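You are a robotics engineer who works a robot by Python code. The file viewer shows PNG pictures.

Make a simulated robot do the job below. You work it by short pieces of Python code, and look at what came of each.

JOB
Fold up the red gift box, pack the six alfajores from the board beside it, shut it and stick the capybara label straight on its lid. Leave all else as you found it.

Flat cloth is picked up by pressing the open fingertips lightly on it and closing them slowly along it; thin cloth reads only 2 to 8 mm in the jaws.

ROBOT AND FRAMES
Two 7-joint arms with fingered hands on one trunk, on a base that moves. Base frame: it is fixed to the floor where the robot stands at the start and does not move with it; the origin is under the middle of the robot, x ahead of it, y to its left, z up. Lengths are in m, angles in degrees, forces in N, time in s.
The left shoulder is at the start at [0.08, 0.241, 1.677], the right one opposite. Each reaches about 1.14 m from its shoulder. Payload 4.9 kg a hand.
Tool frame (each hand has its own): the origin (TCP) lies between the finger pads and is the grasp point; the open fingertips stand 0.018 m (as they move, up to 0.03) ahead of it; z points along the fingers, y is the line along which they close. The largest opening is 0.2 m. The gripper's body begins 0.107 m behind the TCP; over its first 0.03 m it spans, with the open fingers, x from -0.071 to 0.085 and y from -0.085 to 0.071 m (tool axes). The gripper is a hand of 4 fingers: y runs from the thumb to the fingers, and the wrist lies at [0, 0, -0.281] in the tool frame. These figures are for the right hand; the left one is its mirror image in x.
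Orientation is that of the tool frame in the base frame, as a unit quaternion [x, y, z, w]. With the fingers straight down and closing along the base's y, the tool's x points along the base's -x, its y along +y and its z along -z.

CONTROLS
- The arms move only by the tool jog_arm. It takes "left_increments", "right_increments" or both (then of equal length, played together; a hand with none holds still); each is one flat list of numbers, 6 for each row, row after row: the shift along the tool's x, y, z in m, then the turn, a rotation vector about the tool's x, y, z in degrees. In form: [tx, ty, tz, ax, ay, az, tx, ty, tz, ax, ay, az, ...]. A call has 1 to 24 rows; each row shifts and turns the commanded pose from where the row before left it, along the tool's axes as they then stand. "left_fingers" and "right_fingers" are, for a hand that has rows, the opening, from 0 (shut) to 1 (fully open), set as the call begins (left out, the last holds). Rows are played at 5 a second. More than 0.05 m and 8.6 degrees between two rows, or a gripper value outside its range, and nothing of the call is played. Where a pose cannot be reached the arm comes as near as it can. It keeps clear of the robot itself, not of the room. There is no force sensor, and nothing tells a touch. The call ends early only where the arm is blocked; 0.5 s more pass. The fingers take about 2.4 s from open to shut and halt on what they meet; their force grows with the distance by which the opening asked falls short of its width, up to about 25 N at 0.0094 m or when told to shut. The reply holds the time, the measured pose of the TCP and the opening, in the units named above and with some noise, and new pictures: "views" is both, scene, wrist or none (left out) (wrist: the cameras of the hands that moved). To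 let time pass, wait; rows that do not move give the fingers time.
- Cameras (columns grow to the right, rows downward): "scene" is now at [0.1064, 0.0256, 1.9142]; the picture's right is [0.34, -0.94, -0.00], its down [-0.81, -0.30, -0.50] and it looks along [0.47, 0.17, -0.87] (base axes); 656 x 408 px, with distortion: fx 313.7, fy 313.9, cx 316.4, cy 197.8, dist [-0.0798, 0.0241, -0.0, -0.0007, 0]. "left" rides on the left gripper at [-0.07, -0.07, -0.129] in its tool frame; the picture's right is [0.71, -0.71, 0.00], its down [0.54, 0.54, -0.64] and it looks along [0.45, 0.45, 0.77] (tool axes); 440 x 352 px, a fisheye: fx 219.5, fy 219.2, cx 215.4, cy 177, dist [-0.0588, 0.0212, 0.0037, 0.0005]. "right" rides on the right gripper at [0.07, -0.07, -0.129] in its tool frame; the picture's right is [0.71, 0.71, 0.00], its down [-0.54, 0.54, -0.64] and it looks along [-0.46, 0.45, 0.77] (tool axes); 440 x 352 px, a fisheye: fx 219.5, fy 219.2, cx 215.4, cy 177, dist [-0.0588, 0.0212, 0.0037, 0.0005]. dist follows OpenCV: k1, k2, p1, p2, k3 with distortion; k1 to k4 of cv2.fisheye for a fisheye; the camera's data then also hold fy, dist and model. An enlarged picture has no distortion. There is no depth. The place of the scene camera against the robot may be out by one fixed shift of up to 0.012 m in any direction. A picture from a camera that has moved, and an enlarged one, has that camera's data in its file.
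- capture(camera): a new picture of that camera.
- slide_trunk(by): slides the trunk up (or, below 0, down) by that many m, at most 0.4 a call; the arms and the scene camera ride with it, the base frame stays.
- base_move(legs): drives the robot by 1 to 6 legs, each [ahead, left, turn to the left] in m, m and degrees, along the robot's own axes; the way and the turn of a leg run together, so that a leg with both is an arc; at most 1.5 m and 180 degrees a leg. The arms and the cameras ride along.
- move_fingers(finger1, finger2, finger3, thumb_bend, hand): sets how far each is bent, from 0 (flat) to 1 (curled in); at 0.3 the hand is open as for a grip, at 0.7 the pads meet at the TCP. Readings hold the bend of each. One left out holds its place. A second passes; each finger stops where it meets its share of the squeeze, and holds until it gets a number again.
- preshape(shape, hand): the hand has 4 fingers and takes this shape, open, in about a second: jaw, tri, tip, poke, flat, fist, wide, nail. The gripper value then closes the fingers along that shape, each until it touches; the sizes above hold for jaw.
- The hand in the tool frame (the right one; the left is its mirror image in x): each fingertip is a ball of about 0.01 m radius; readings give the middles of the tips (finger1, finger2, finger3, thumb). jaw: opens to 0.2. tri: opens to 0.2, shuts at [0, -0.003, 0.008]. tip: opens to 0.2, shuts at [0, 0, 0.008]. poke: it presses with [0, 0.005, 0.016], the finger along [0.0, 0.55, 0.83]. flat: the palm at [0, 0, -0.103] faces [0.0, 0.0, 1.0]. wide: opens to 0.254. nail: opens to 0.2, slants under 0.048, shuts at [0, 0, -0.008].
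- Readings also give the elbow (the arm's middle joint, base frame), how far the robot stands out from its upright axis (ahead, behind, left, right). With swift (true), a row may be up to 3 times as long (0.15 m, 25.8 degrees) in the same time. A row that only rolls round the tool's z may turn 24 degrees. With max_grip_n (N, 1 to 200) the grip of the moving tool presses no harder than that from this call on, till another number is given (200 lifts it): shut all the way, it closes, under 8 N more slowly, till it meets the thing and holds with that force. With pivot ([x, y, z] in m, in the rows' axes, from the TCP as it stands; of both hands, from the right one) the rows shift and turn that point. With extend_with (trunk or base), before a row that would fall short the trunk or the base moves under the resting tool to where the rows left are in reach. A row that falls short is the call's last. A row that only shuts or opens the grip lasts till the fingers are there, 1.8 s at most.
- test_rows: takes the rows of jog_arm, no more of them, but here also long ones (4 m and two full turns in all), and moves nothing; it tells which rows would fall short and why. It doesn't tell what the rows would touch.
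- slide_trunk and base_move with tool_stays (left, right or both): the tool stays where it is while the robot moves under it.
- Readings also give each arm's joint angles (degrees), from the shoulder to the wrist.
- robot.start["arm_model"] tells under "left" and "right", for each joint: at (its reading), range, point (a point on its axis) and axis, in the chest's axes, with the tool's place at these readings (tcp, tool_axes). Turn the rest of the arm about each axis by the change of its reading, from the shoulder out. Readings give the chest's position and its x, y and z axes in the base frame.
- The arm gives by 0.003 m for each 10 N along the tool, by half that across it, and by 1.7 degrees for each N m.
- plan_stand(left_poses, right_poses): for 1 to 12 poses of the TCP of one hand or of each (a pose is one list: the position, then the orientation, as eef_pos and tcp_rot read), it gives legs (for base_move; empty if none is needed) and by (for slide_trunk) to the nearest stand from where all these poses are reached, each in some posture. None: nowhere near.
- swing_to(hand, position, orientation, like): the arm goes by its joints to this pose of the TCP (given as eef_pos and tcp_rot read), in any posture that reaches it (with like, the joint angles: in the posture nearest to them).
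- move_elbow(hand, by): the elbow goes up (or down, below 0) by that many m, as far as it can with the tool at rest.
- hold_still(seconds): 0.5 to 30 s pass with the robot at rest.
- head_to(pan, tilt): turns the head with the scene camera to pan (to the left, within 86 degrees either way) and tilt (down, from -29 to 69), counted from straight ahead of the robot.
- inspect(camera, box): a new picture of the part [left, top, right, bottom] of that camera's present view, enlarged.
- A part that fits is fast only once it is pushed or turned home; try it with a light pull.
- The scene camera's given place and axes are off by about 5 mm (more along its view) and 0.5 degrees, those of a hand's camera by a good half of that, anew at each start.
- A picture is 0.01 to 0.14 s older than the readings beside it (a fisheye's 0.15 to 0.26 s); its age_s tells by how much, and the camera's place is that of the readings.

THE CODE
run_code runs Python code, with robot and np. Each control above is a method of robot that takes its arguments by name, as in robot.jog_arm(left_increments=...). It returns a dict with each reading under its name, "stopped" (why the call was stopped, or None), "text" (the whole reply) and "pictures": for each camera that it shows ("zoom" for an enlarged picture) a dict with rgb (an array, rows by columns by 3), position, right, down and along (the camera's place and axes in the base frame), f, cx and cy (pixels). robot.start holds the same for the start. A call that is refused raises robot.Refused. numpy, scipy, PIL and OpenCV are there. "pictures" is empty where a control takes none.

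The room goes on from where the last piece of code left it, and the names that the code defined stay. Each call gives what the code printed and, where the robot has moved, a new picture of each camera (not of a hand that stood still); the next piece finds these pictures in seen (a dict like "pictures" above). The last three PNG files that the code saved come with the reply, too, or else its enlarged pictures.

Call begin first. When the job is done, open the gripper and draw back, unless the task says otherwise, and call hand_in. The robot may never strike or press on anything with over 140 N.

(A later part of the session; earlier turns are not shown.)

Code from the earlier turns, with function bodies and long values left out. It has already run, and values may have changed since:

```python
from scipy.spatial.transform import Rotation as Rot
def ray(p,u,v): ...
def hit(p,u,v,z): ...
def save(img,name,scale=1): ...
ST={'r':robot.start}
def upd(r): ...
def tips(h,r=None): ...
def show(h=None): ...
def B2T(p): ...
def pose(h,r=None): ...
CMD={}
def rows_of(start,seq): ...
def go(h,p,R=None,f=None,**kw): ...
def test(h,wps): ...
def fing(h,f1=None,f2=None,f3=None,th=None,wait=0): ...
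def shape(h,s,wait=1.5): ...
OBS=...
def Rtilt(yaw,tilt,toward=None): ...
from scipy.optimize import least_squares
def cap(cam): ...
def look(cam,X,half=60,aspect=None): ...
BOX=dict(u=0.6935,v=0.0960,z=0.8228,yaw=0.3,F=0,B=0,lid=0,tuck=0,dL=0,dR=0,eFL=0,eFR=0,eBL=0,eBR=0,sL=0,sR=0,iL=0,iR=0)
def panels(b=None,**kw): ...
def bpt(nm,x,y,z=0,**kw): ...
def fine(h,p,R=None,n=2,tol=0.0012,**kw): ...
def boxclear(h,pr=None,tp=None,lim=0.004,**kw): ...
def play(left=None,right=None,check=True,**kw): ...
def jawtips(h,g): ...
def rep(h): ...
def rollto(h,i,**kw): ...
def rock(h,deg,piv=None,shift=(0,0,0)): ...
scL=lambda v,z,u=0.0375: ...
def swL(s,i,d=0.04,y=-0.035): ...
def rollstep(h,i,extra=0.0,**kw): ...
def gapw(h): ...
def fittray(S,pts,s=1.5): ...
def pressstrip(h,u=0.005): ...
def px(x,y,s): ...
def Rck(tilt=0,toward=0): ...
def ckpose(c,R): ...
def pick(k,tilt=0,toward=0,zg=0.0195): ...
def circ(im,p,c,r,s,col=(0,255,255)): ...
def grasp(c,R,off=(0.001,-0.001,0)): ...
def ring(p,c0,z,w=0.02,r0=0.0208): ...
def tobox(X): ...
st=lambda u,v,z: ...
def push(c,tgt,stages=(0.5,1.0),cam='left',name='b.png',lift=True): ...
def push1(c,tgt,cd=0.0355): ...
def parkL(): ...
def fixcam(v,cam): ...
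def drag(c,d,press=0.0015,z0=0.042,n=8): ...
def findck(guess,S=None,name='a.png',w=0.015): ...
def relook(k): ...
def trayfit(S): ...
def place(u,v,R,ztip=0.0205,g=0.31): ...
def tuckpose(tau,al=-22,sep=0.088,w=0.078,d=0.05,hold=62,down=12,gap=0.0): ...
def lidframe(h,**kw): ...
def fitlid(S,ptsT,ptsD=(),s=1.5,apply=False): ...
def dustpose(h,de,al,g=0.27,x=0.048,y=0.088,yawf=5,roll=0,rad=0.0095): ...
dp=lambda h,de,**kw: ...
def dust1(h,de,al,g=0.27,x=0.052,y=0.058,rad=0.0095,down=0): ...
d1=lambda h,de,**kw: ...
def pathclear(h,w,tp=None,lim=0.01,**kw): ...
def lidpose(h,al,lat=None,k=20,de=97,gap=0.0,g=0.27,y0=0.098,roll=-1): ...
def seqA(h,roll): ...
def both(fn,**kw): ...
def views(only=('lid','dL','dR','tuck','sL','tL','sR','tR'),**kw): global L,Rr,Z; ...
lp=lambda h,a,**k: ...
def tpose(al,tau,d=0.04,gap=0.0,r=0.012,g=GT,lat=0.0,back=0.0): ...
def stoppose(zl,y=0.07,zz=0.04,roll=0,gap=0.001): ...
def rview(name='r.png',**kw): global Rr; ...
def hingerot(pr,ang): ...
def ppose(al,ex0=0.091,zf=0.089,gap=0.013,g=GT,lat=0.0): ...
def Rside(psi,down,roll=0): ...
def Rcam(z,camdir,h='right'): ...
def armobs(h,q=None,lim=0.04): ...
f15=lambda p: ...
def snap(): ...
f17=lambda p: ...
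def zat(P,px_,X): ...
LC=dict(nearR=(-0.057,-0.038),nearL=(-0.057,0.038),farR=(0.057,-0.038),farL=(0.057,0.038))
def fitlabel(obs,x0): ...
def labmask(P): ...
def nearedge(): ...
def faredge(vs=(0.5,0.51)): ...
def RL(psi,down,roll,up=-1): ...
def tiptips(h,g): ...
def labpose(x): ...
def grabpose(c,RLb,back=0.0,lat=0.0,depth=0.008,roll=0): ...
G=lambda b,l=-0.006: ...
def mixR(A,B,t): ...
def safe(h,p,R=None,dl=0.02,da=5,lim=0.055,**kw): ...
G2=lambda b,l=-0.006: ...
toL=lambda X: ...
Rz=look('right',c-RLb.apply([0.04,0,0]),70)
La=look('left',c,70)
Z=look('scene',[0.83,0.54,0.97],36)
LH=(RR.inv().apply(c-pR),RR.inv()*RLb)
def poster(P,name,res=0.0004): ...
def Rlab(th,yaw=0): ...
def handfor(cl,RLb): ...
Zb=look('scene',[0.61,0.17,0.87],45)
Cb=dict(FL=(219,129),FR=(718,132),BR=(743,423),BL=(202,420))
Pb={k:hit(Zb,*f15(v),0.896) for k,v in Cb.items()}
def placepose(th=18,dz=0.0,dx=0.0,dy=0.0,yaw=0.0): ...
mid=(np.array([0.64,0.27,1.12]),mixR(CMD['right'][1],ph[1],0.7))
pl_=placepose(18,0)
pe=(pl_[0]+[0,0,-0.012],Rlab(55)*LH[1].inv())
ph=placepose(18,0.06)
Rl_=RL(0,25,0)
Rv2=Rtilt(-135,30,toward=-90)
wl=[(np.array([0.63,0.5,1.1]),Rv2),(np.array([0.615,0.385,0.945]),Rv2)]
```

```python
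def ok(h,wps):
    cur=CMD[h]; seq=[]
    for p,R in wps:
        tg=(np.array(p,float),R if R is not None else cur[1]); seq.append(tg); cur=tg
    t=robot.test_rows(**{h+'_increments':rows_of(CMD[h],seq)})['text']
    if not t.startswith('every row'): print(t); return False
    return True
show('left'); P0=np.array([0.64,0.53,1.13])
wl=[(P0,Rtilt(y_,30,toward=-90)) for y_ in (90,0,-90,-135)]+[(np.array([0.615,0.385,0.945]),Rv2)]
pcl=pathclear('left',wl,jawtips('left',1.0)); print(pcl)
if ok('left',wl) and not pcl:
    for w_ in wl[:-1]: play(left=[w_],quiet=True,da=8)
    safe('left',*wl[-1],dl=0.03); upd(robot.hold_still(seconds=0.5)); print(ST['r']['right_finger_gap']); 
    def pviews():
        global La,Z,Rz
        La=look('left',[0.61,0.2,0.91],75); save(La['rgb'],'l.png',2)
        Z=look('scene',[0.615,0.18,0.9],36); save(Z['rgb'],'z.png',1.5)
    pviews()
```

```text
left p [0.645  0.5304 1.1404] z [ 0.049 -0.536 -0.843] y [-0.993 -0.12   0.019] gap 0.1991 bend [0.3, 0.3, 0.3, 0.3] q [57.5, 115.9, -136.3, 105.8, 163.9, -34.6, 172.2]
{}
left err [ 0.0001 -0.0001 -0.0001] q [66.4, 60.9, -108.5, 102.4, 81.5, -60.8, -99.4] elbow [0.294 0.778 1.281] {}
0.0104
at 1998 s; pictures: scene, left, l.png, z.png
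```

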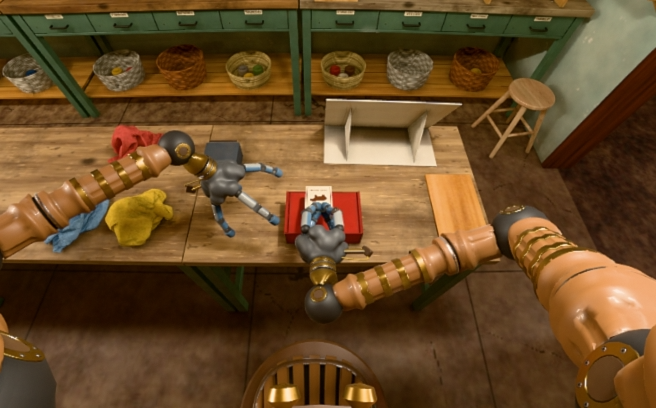

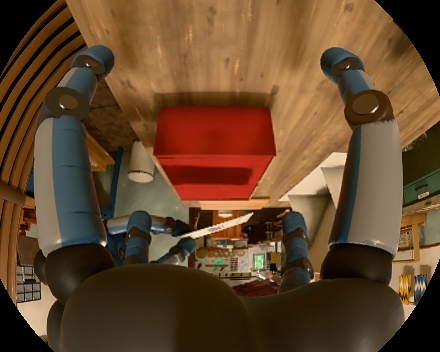

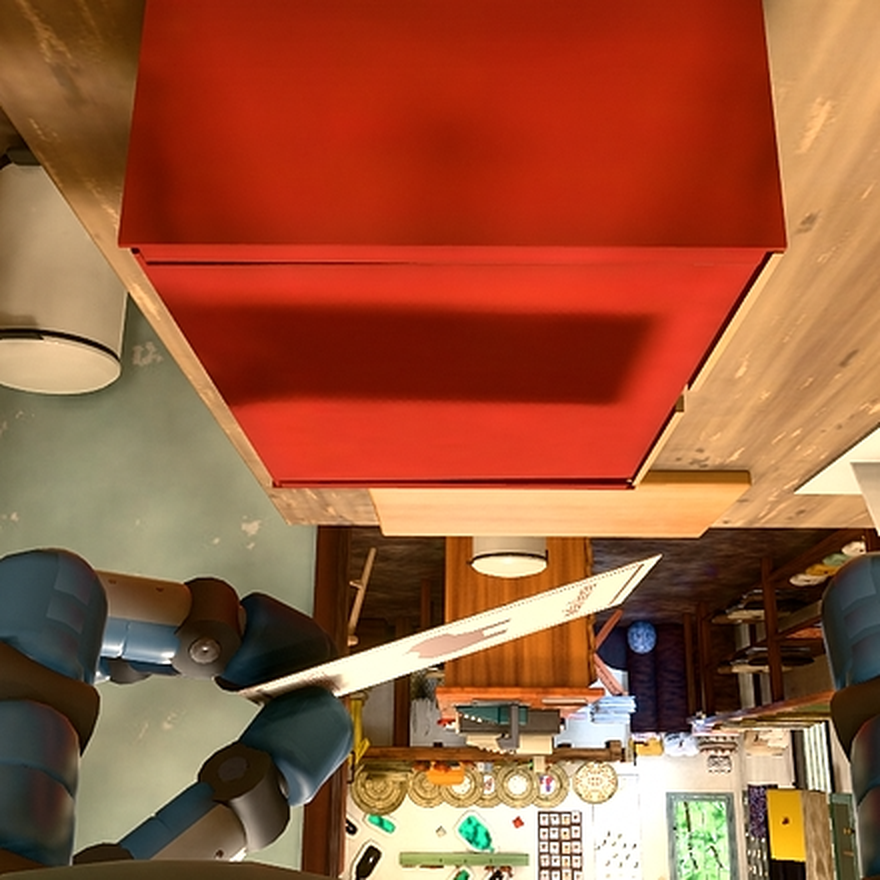

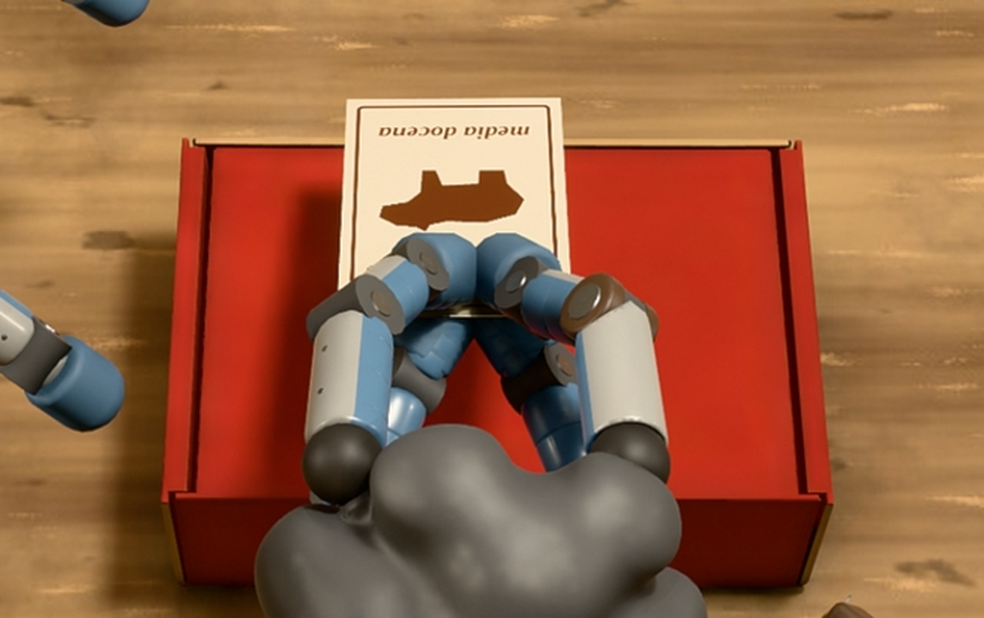

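```python
safe('right',*placepose(18,0.02),dl=0.01); upd(robot.hold_still(seconds=0.6)); rep('right'); pviews()
```

```text
right err [-0.0008 -0.0021  0.    ] q [33.5, 48.6, -139.6, 110.7, -37.7, -99.6, -22.4] elbow [ 0.385 -0.193  1.193] {}
right tips [[-0.0489, 0.0013, 0.1187], [-0.0492, 0.0172, 0.1169], [-0.0442, 0.0162, 0.1329], [-0.0446, 0.0008, 0.1329]] bend [0.7, 0.71, 0.71, 0.68] errL [ 0.0002 -0.0002  0.    ] errR [-0.0007 -0.0021  0.    ]
at 2001 s; pictures: scene, right, l.png, z.png
```

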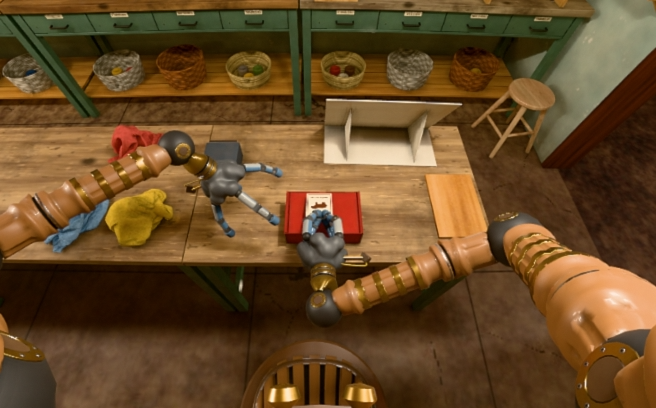

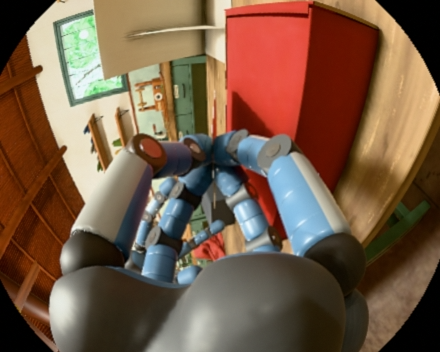

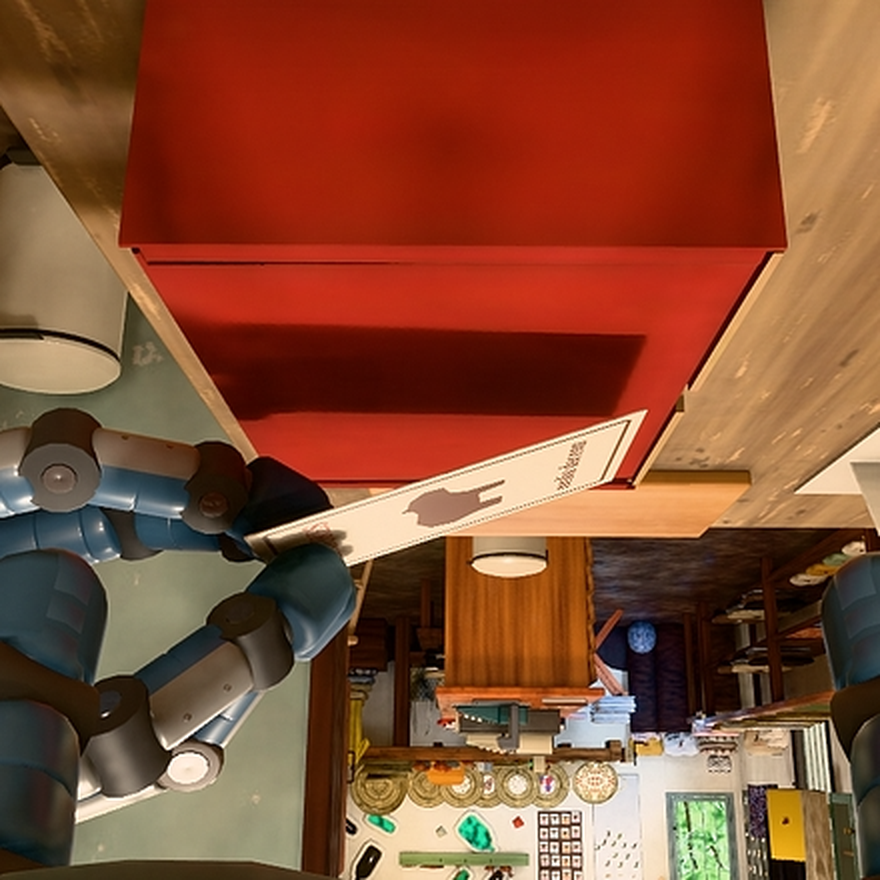

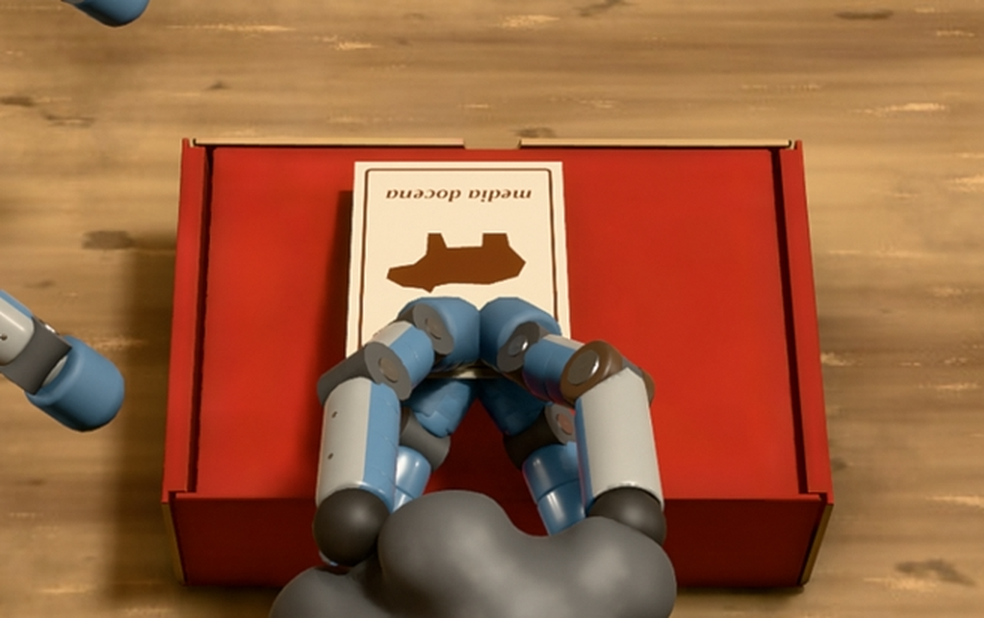

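```python
BC=dict(FL=(0.0755,0.1165,0.075),FR=(0.0755,-0.1165,0.075),BR=(-0.0745,-0.1165,0.075),BL=(-0.0745,0.1165,0.075))
def register(P,pts,s):
    """returns a copy of the picture's camera data expressed in the box frame (shift + yaw fitted)"""
    def cam(x):
        M=panels()['base'][0]; Rm=Rot.from_euler('z',x[3],degrees=True).as_matrix()@M[:3,:3].T
        Q=dict(P); Q['position']=Rm@(np.array(P['position'])-M[:3,3])+x[:3]
        for k in ('right','down','along'): Q[k]=Rm@np.array(P[k])
        return Q
    def f(x):
        Q=cam(x); out=[]
        for k,(a,b) in pts.items():
            o,d=ray(Q,(a+.5)/s-.5,(b+.5)/s-.5); e=np.array(BC[k])-o; out+=list((e-d*(e@d))*1000)
        return np.r_[out,x[:3]*30]
    so=least_squares(f,np.zeros(4),x_scale=[.001,.001,.001,1]); print('shift',so.x.round(4),'res',np.linalg.norm(so.fun[:-3].reshape(-1,3),axis=1).round(1)); return cam(so.x)
bl=dict(BL=(119,246),FL=(788,248),BR=(272,487),FR=(634,489)); bs=dict(FL=(182,139),FR=(803,141),BR=(834,502),BL=(161,500))
Lb=register(La,bl,2); Sb=register(Z,bs,1.5)
xb=fitlabel([(Lb,'farL',648,409,2),(Lb,'farR',611,481,2),(Lb,'nearL',246,537,2),(Sb,'farL',355,162,1.5),(Sb,'farR',563,162,1.5)],[0,0.019,0.11,0,0.3,0])
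# side edges in the scene picture
cB,RB_=labpose(xb); n_=RB_.as_matrix()[:,2]
for p_ in ((355,162),(346,352),(563,162),(571,335)):
    o,d=ray(Sb,*f15(p_)); print((o+d*((cB-o)@n_)/(d@n_)).round(4))
```

```text
shift [ 0.0026 -0.0019  0.0001 -0.121 ] res [0.3 0.2 0.2 0.2]
shift [ 0.0021 -0.0014 -0.0049 -0.2264] res [0.8 0.8 0.7 0.8]
c [-0.0001  0.0134  0.1111] ypr [-0.9 18.7 -1.4] res [0.4 0.1 0.5 0.3 0.2]
{'nearR': [-0.0544, -0.0237, 0.1303], 'nearL': [-0.0538, 0.0523, 0.1285], 'farR': [0.0536, -0.0255, 0.0938], 'farL': [0.0542, 0.0505, 0.092]}
[0.0542 0.0512 0.092 ]
[-0.0416  0.052   0.1244]
[ 0.0533 -0.025   0.0939]
[-0.0344 -0.0242  0.1235]
at 2001 s; pictures: none, as the robot has not moved
```

```python
pR,RR=pose('right'); Mb=panels()['base'][0]; Rb=Rot.from_matrix(Mb[:3,:3])
cW=Mb[:3,3]+Rb.apply(cB); RW=Rb*Rot.from_euler('ZYX',[-0.9,18.7,-1.4],degrees=True)
LH=(RR.inv().apply(cW-pR),RR.inv()*RW); print(LH[0].round(4))
for th in (18,21,23): print(th,boxclear('right',placepose(th,0),lim=0.012))
OBS['box']=([0.538,0.058,0.8],[0.692,0.296,0.888])
pp=placepose(23,0.005)
if ok('right',[pp,placepose(23,0)]):
    safe('right',*placepose(23,0.015),dl=0.01); fine('right',*pp); upd(robot.hold_still(seconds=0.6)); rep('right'); pviews()
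```

```text
[-0.0034  0.0019  0.0548]
18 {'B:f1': 0.002, 'B:f2': 0.003, 'lid:f1': 0.002, 'lid:f2': 0.003, 'lid:f1T': 0.01, 'lid:f2T': 0.01}
21 {'B:f1': 0.009, 'B:f2': 0.01, 'lid:f1': 0.009, 'lid:f2': 0.01}
23 {}
right err [-0.001  -0.0028  0.0009] q [34.9, 49.8, -137.7, 113.6, -33.0, -96.7, -23.6] elbow [ 0.387 -0.2    1.199] {}
right fine err [ 0.0029  0.0012 -0.0011]
right tips [[-0.0407, 0.0074, 0.1101], [-0.0407, 0.0227, 0.1096], [-0.035, 0.0221, 0.1242], [-0.0354, 0.0066, 0.1238]] bend [0.7, 0.71, 0.71, 0.68] errL [ 0.0002 -0.0002  0.    ] errR [ 0.0028  0.0011 -0.0011]
at 2005 s; pictures: scene, right, l.png, z.png
```

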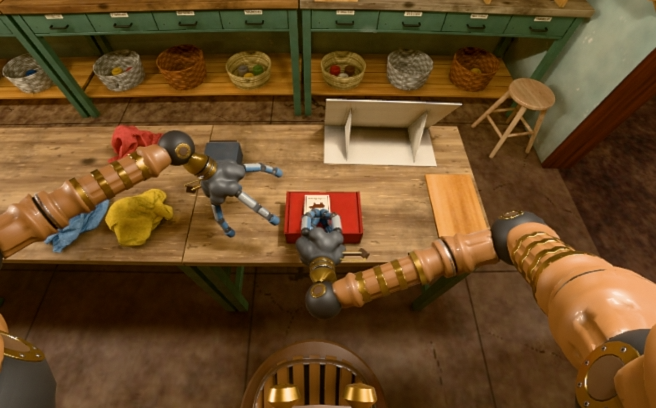

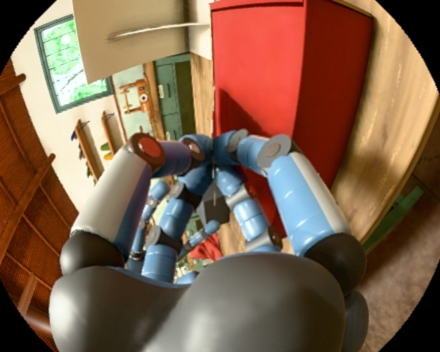

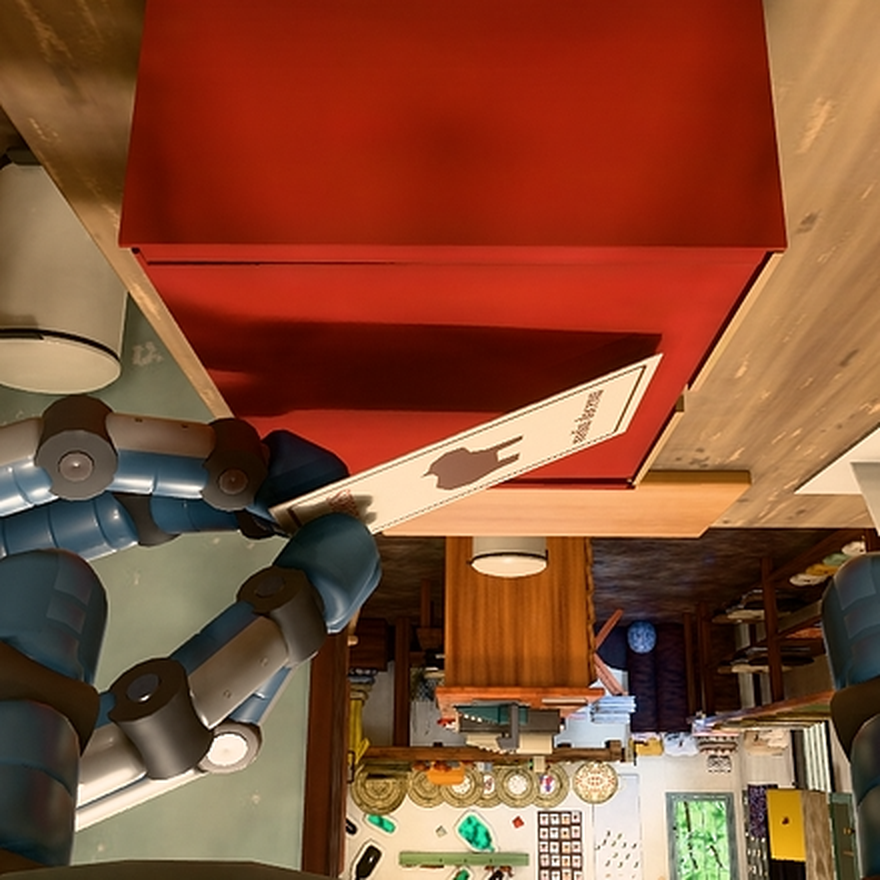

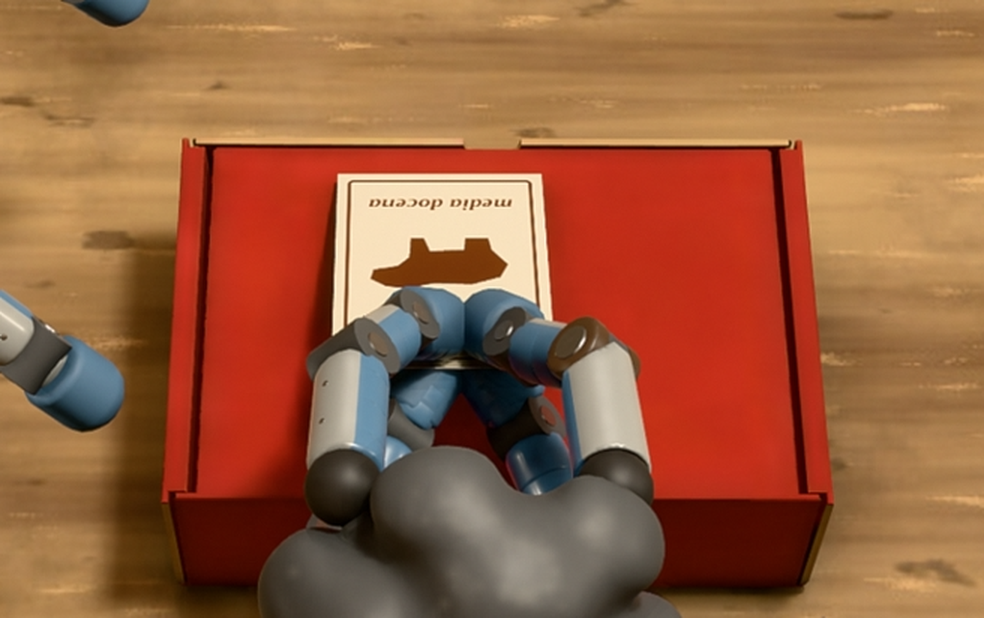

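```python
pviews()
print(pose('right')[0], CMD['right'][0]); print(tips('right').round(4)); print(ST['r']['right_finger_bends'] if 'right_finger_bends' in ST['r'] else [k for k in ST['r'].keys()])
print(BC, LC); print(bl, bs, xb)
Rz=cap('right'); save(Rz['rgb'],'r.png',2)
```

```text
[0.5707 0.1924 0.9395] [0.5679 0.1912 0.9406]
[[0.5738 0.1849 0.9311]
 [0.5738 0.2002 0.9306]
 [0.5794 0.1995 0.9452]
 [0.5791 0.1841 0.9448]]
['stopped', 'text', 'time', 'left_eef_pos', 'left_tcp_rot', 'left_finger_gap', 'left_shape', 'left_bend', 'left_fingertips', 'left_joint angles', 'left_elbow', 'right_eef_pos', 'right_tcp_rot', 'right_finger_gap', 'right_shape', 'right_bend', 'right_fingertips', 'right_joint angles', 'right_elbow', 'trunk travel left (down, up)', 'robot x, y, heading', 'stands out', 'chest position', 'chest axes', 'head pan, tilt', 'pictures']
{'FL': (0.0755, 0.1165, 0.075), 'FR': (0.0755, -0.1165, 0.075), 'BR': (-0.0745, -0.1165, 0.075), 'BL': (-0.0745, 0.1165, 0.075)} {'nearR': (-0.057, -0.038), 'nearL': (-0.057, 0.038), 'farR': (0.057, -0.038), 'farL': (0.057, 0.038)}
{'BL': (119, 246), 'FL': (788, 248), 'BR': (272, 487), 'FR': (634, 489)} {'FL': (182, 139), 'FR': (803, 141), 'BR': (834, 502), 'BL': (161, 500)} [-0.0001  0.0134  0.1111 -0.0217  0.3259 -0.0124]
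at 2005 s; pictures: l.png, z.png, r.png
```

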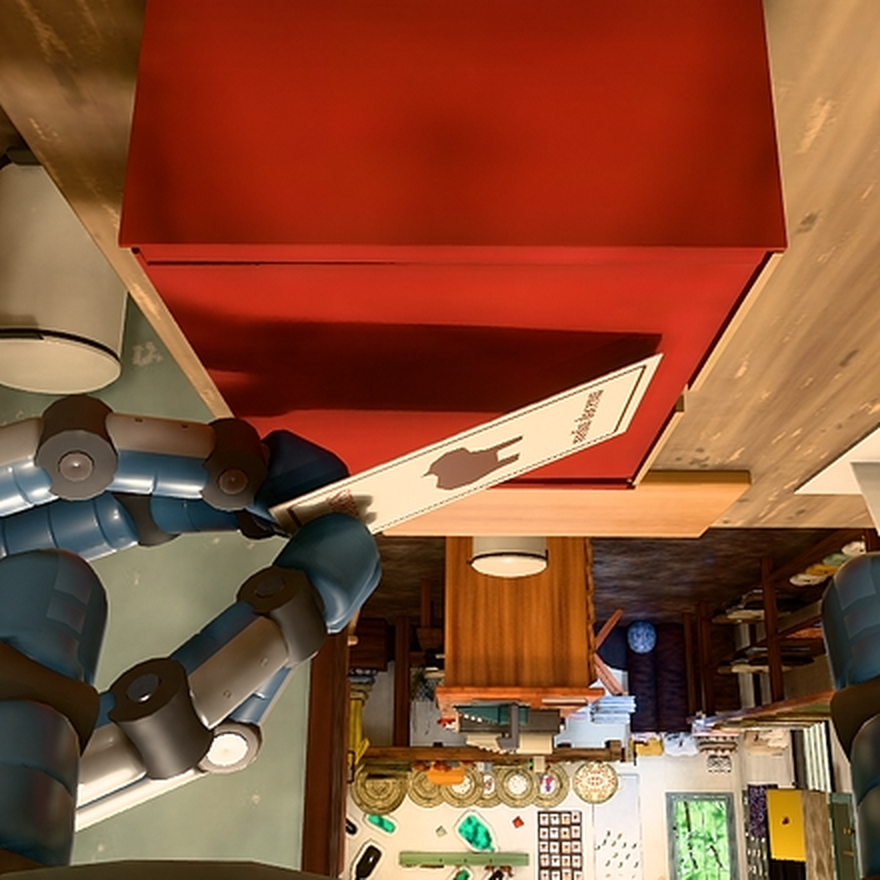

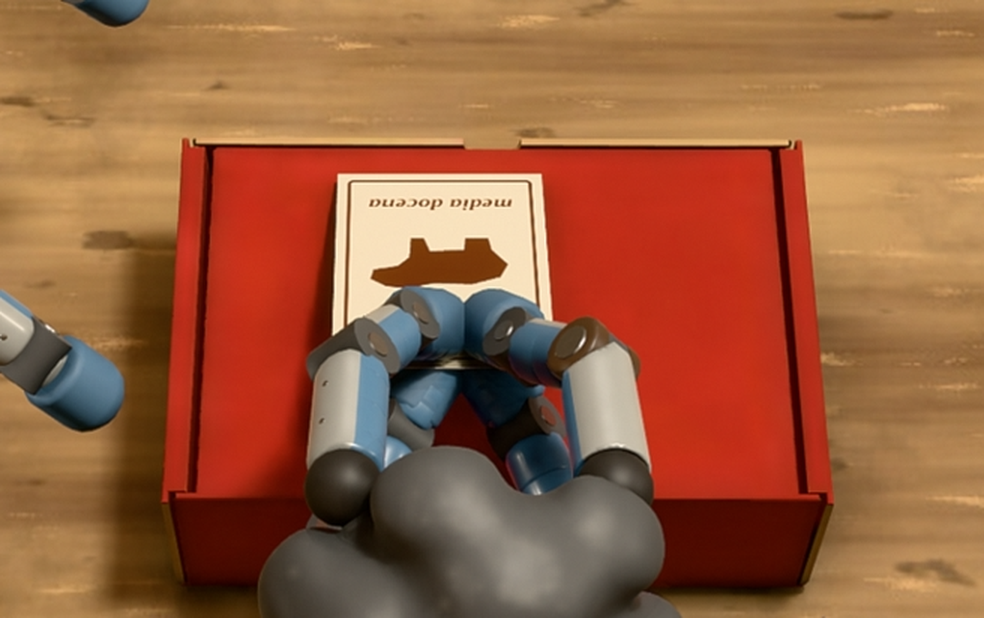

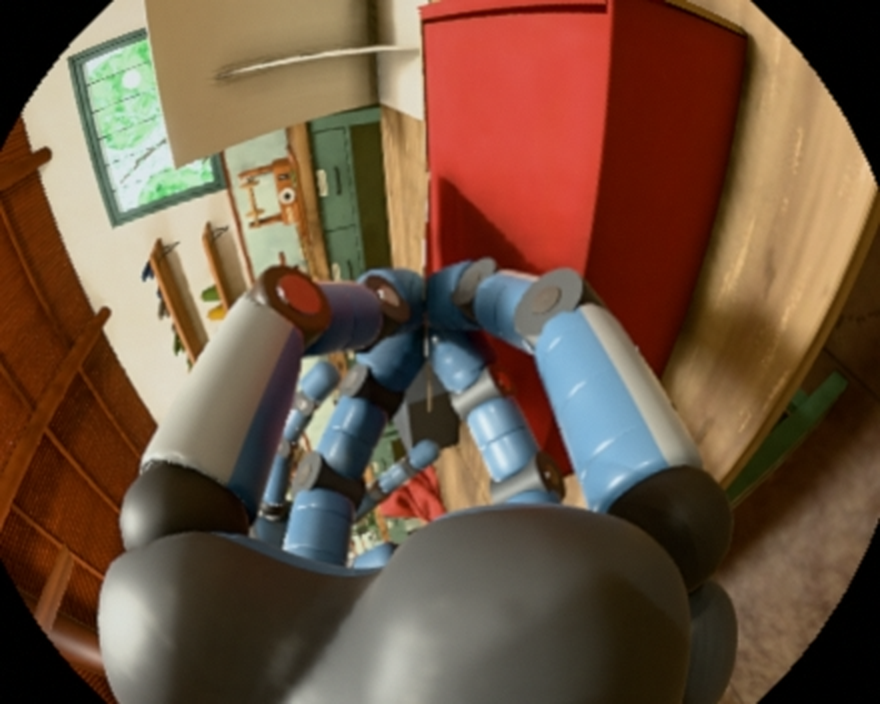

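```python
Lb=register(La,bl,2); Sb=register(Z,bs,1.5)
xb=fitlabel([(Lb,'farL',663,353,2),(Lb,'farR',626,433,2),(Lb,'nearL',269,511,2),(Sb,'farL',337,174,1.5),(Sb,'farR',542,174,1.5)],xb)
print(ST['r']['right_bend'], ST['r']['right_joint angles'], B2T(np.array(ST['r']['right_elbow'])))
print(OBS)
```

```text
shift [ 0.0026 -0.0019  0.     -0.121 ] res [0.3 0.2 0.2 0.2]
shift [ 0.002  -0.0013 -0.0049 -0.2264] res [0.8 0.8 0.7 0.8]
c [0.0054 0.0196 0.1009] ypr [ 0.  22.9 -0.6] res [0.4 0.1 0.4 0.3 0.3]
{'nearR': [-0.0469, -0.0184, 0.1235], 'nearL': [-0.0472, 0.0576, 0.1227], 'farR': [0.0581, -0.0184, 0.0791], 'farL': [0.0578, 0.0576, 0.0783]}
[0.7, 0.71, 0.71, 0.68] [34.4, 49.2, -137.7, 111.8, -33.3, -95.9, -22.8] [ 0.3846 -0.1972  1.1939]
{'table': ([0.478, -0.38, 0.77], [1.07, 2, 0.82]), 'block': ([0.784, 0.472, 0.8], [0.896, 0.595, 0.8935]), 'board': ([0.556, -0.365, 0.8], [0.807, -0.191, 0.828]), 'box': ([0.538, 0.058, 0.8], [0.692, 0.296, 0.888]), 'jig0': ([1.0250000000000001, -0.255, 0.82], [1.055, 0.185, 0.852]), 'jig1': ([1.0077, -0.255, 0.85], [1.0376999999999998, 0.185, 0.882]), 'jig2': ([0.9904000000000001, -0.255, 0.8799999999999999], [1.0204, 0.185, 0.9119999999999999]), 'jig3': ([0.9731, -0.255, 0.9099999999999999], [1.0030999999999999, 0.185, 0.942]), 'jig4': ([0.9558, -0.255, 0.94], [0.9858, 0.185, 0.972]), 'jig5': ([0.9385, -0.255, 0.97], [0.9685, 0.185, 1.002]), 'jig6': ([0.9212, -0.255, 1.0], [0.9512, 0.185, 1.032]), 'jig7': ([0.9039, -0.255, 1.03], [0.9339000000000001, 0.185, 1.062]), 'jig8': ([0.8866, -0.255, 1.06], [0.9166000000000001, 0.185, 1.092]), 'jigL': ([0.86, 0.075, 0.8], [1.05, 0.115, 1.02]), 'jigR': ([0.86, -0.17, 0.8], [1.05, -0.14, 1.02]), 'jigplate': ([0.84, -0.255, 0.8], [1.05, 0.19, 0.826]), 'clothR': ([0.78, 0.77, 0.8], [1.05, 1.03, 0.85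]), 'clothY': ([0.51, 0.66, 0.8], [0.73, 1.15, 0.885]), 'bar': ([0.89, 0.483, 0.885], [0.903, 0.585, 0.894]), 'clothR2': ([0.88, 0.85, 0.8], [1.02, 1.0, 0.9])}
at 2005 s; pictures: none, as the robot has not moved
```

```python
p,R=placepose(21,0.0); print(p,CMD['right'][0], boxclear('right',(p,R),lim=0.012))
if ok('right',[(p,R)]):
    play(right=[placepose(22,0.003),(p,R)],check=False)
print(pose('right')[0]-p, tips('right').round(4), armobs('right',lim=0.1))
pviews()
```

```text
[0.5665 0.1912 0.932 ] [0.5679 0.1912 0.9406] {'B:f1': 0.009, 'B:f2': 0.011, 'lid:f1': 0.009, 'lid:f2': 0.011}
right at [0.5681 0.1918 0.9313] err [ 0.0016  0.0006 -0.0007] 0.2 deg
[ 0.0016  0.0006 -0.0007] [[0.5715 0.1843 0.923 ]
 [0.5715 0.1996 0.9225]
 [0.5767 0.199  0.9372]
 [0.5764 0.1836 0.9369]] {}
at 2006 s; pictures: scene, right, l.png, z.png
```

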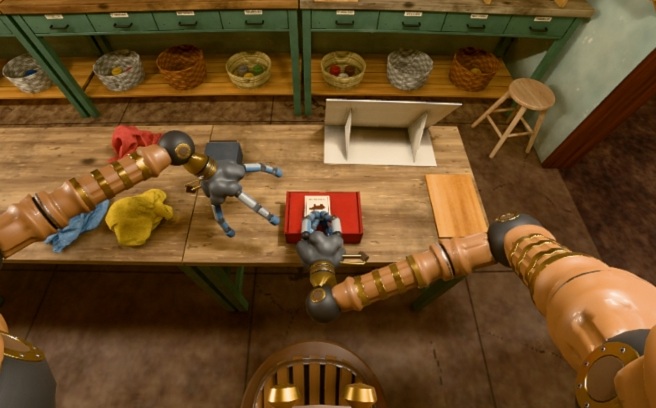

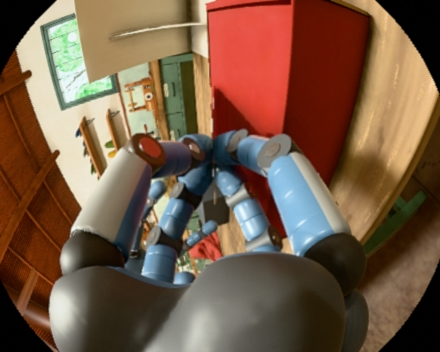

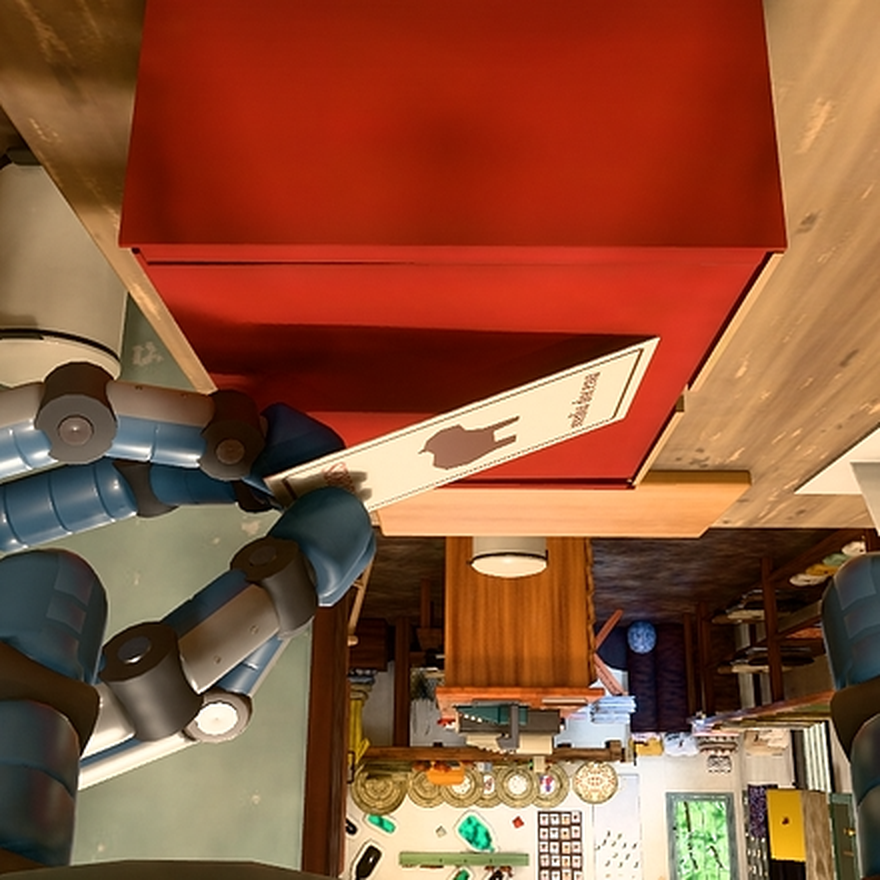

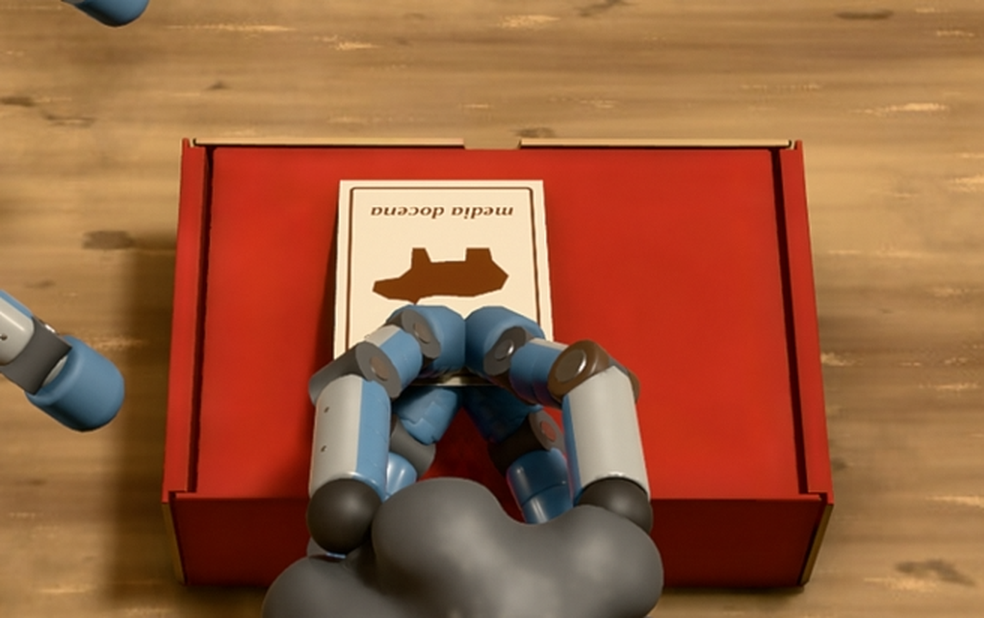

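```python
fing('right',f3=0.62,th=0.60)
print(ST['r']['right_bend'], tips('right').round(4))
pviews()
```

```text
[0.72, 0.72, 0.65, 0.6] [[0.5716 0.1836 0.9288]
 [0.5707 0.1983 0.9265]
 [0.5804 0.2047 0.9447]
 [0.5834 0.1693 0.9498]]
at 2007 s; pictures: scene, right, l.png, z.png
```

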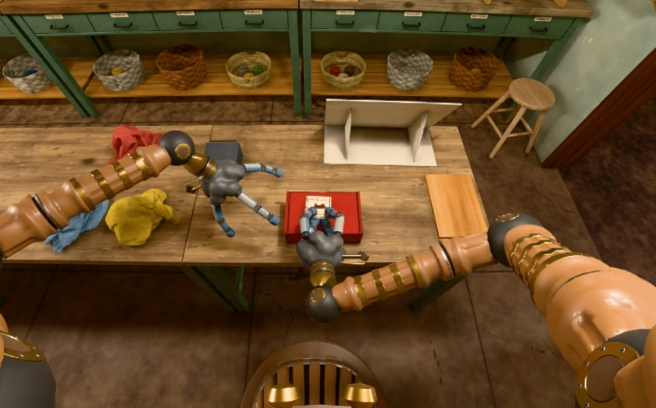

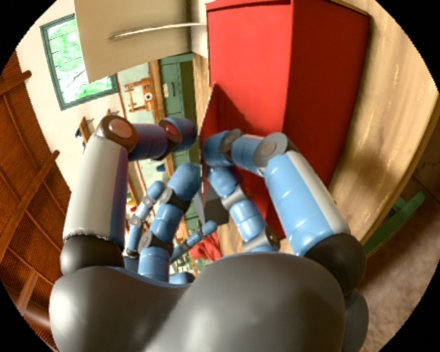

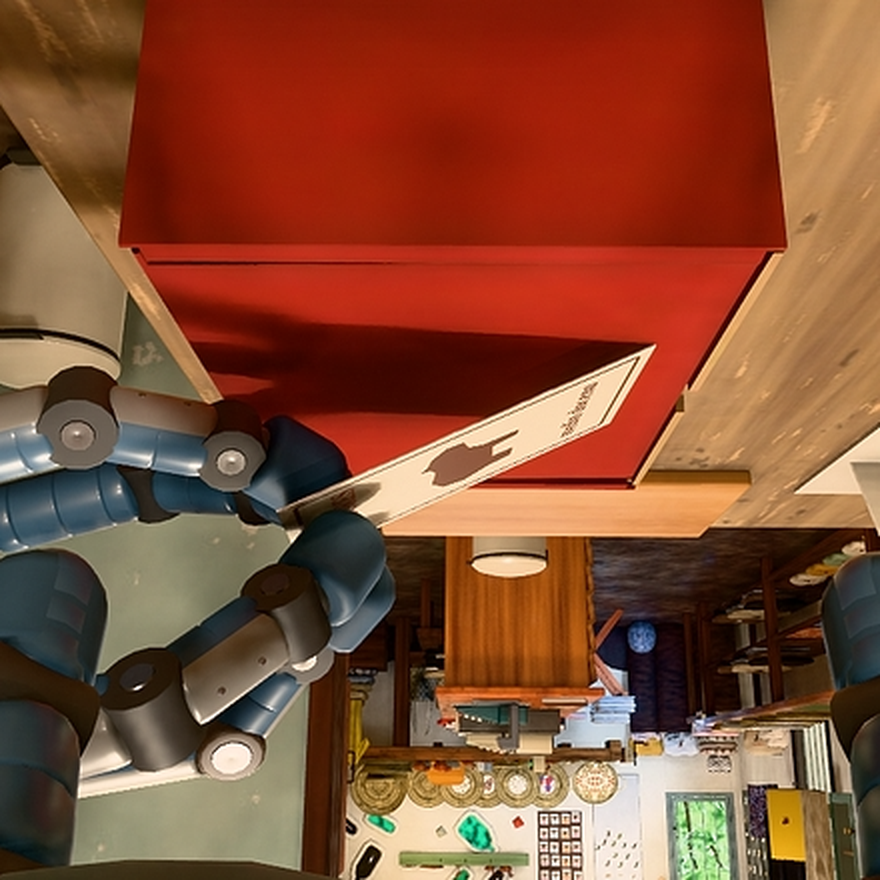

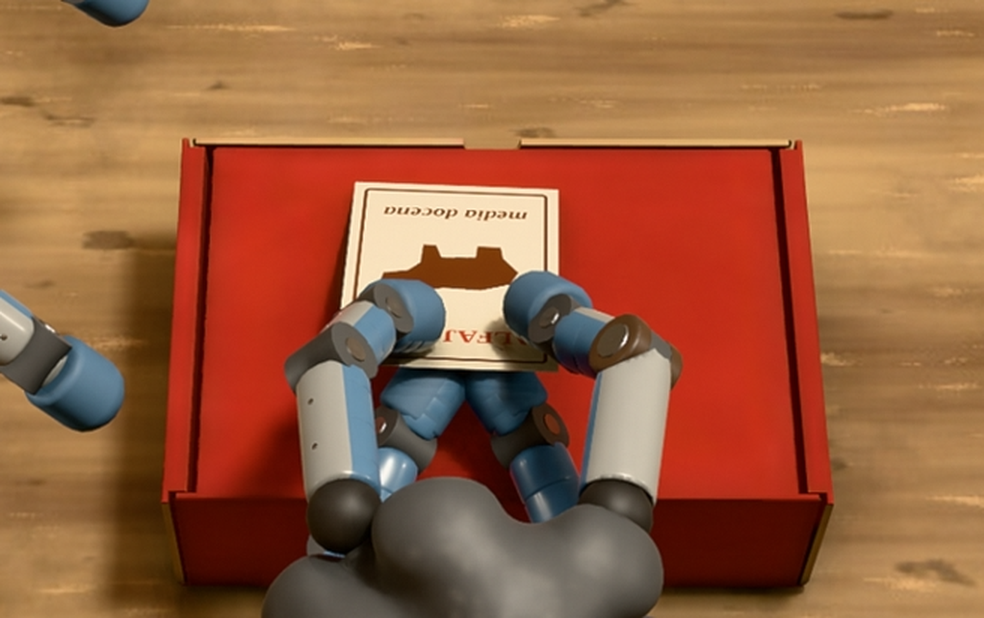

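```python
fing('right',f3=0.45,th=0.45)
print(ST['r']['right_bend'], tips('right').round(4))
pviews()
```

```text
[0.72, 0.72, 0.58, 0.48] [[0.5716 0.1836 0.9289]
 [0.5707 0.1983 0.9266]
 [0.585  0.2211 0.958 ]
 [0.594  0.1435 0.971 ]]
at 2009 s; pictures: scene, right, l.png, z.png
```

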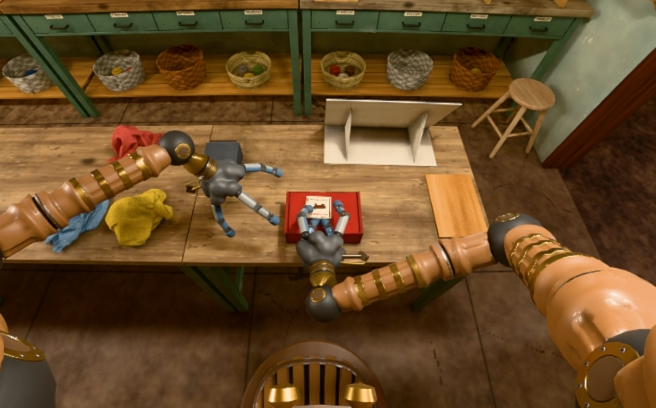

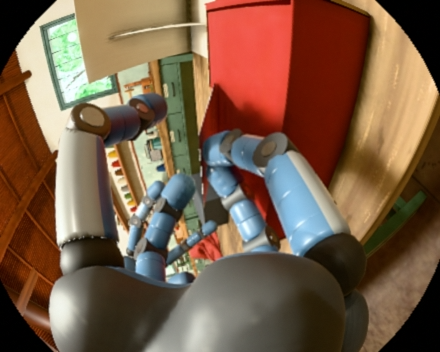

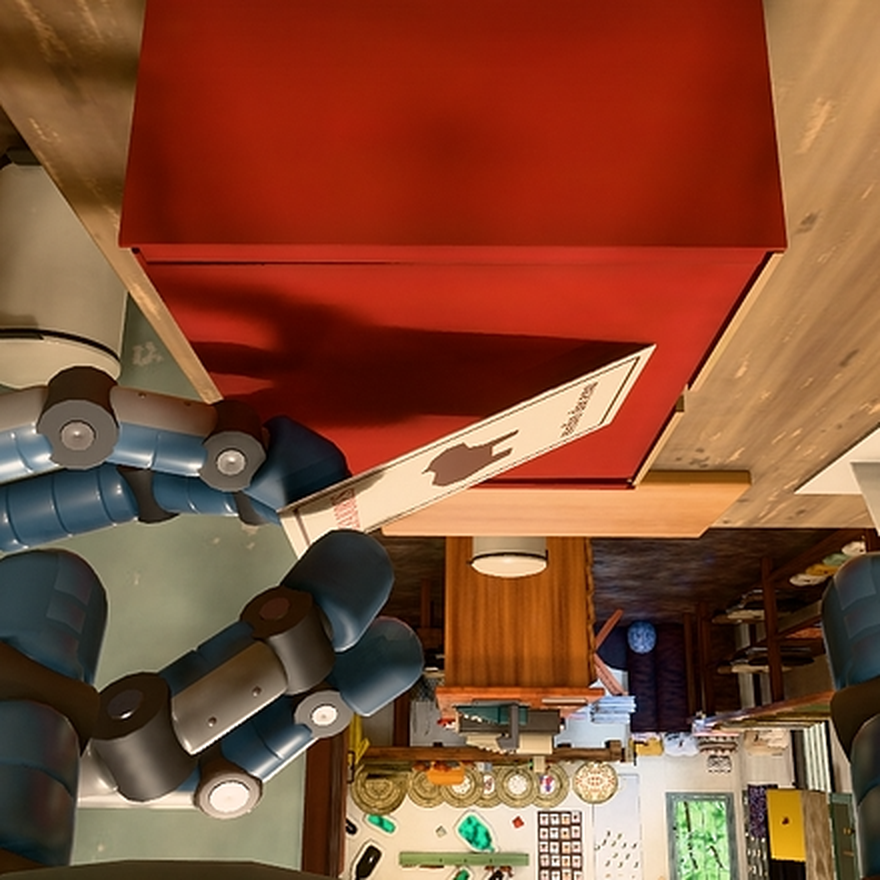

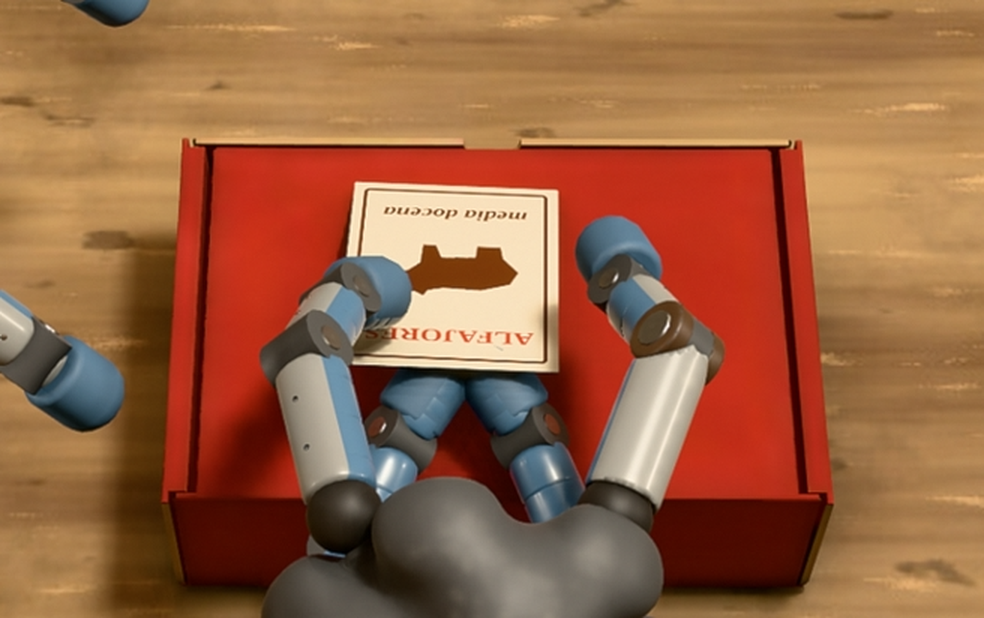

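```python
Lb=register(La,bl,2); Sb=register(Z,bs,1.5)
xb=fitlabel([(Lb,'farL',655,344,2),(Lb,'farR',611,423,2),(Lb,'nearL',277,513,2),(Sb,'farL',355,182,1.5),(Sb,'farR',558.5,190,1.5),(Sb,'nearR',558,372,1.5)],xb)
fing('right',f3=0.40,th=0.40,wait=1.5)
print(ST['r']['right_bend'], tips('right').round(4))
pviews()
```

```text
shift [ 0.0026 -0.0019  0.0001 -0.1203] res [0.3 0.2 0.2 0.2]
shift [ 0.002  -0.0014 -0.0049 -0.2264] res [0.8 0.8 0.7 0.8]
c [0.0043 0.0157 0.0984] ypr [-2.6 25.8 -0.5] res [0.6 0.2 0.4 0.1 0.2 0.2]
{'nearR': [-0.0485, -0.02, 0.1236], 'nearL': [-0.0454, 0.056, 0.1229], 'farR': [0.054, -0.0246, 0.0739], 'farL': [0.0571, 0.0514, 0.0732]}
[0.72, 0.72, 0.4, 0.41] [[0.5716 0.1836 0.9289]
 [0.5707 0.1983 0.9266]
 [0.5944 0.2502 0.9868]
 [0.5974 0.1306 0.9831]]
at 2011 s; pictures: scene, right, l.png, z.png
```

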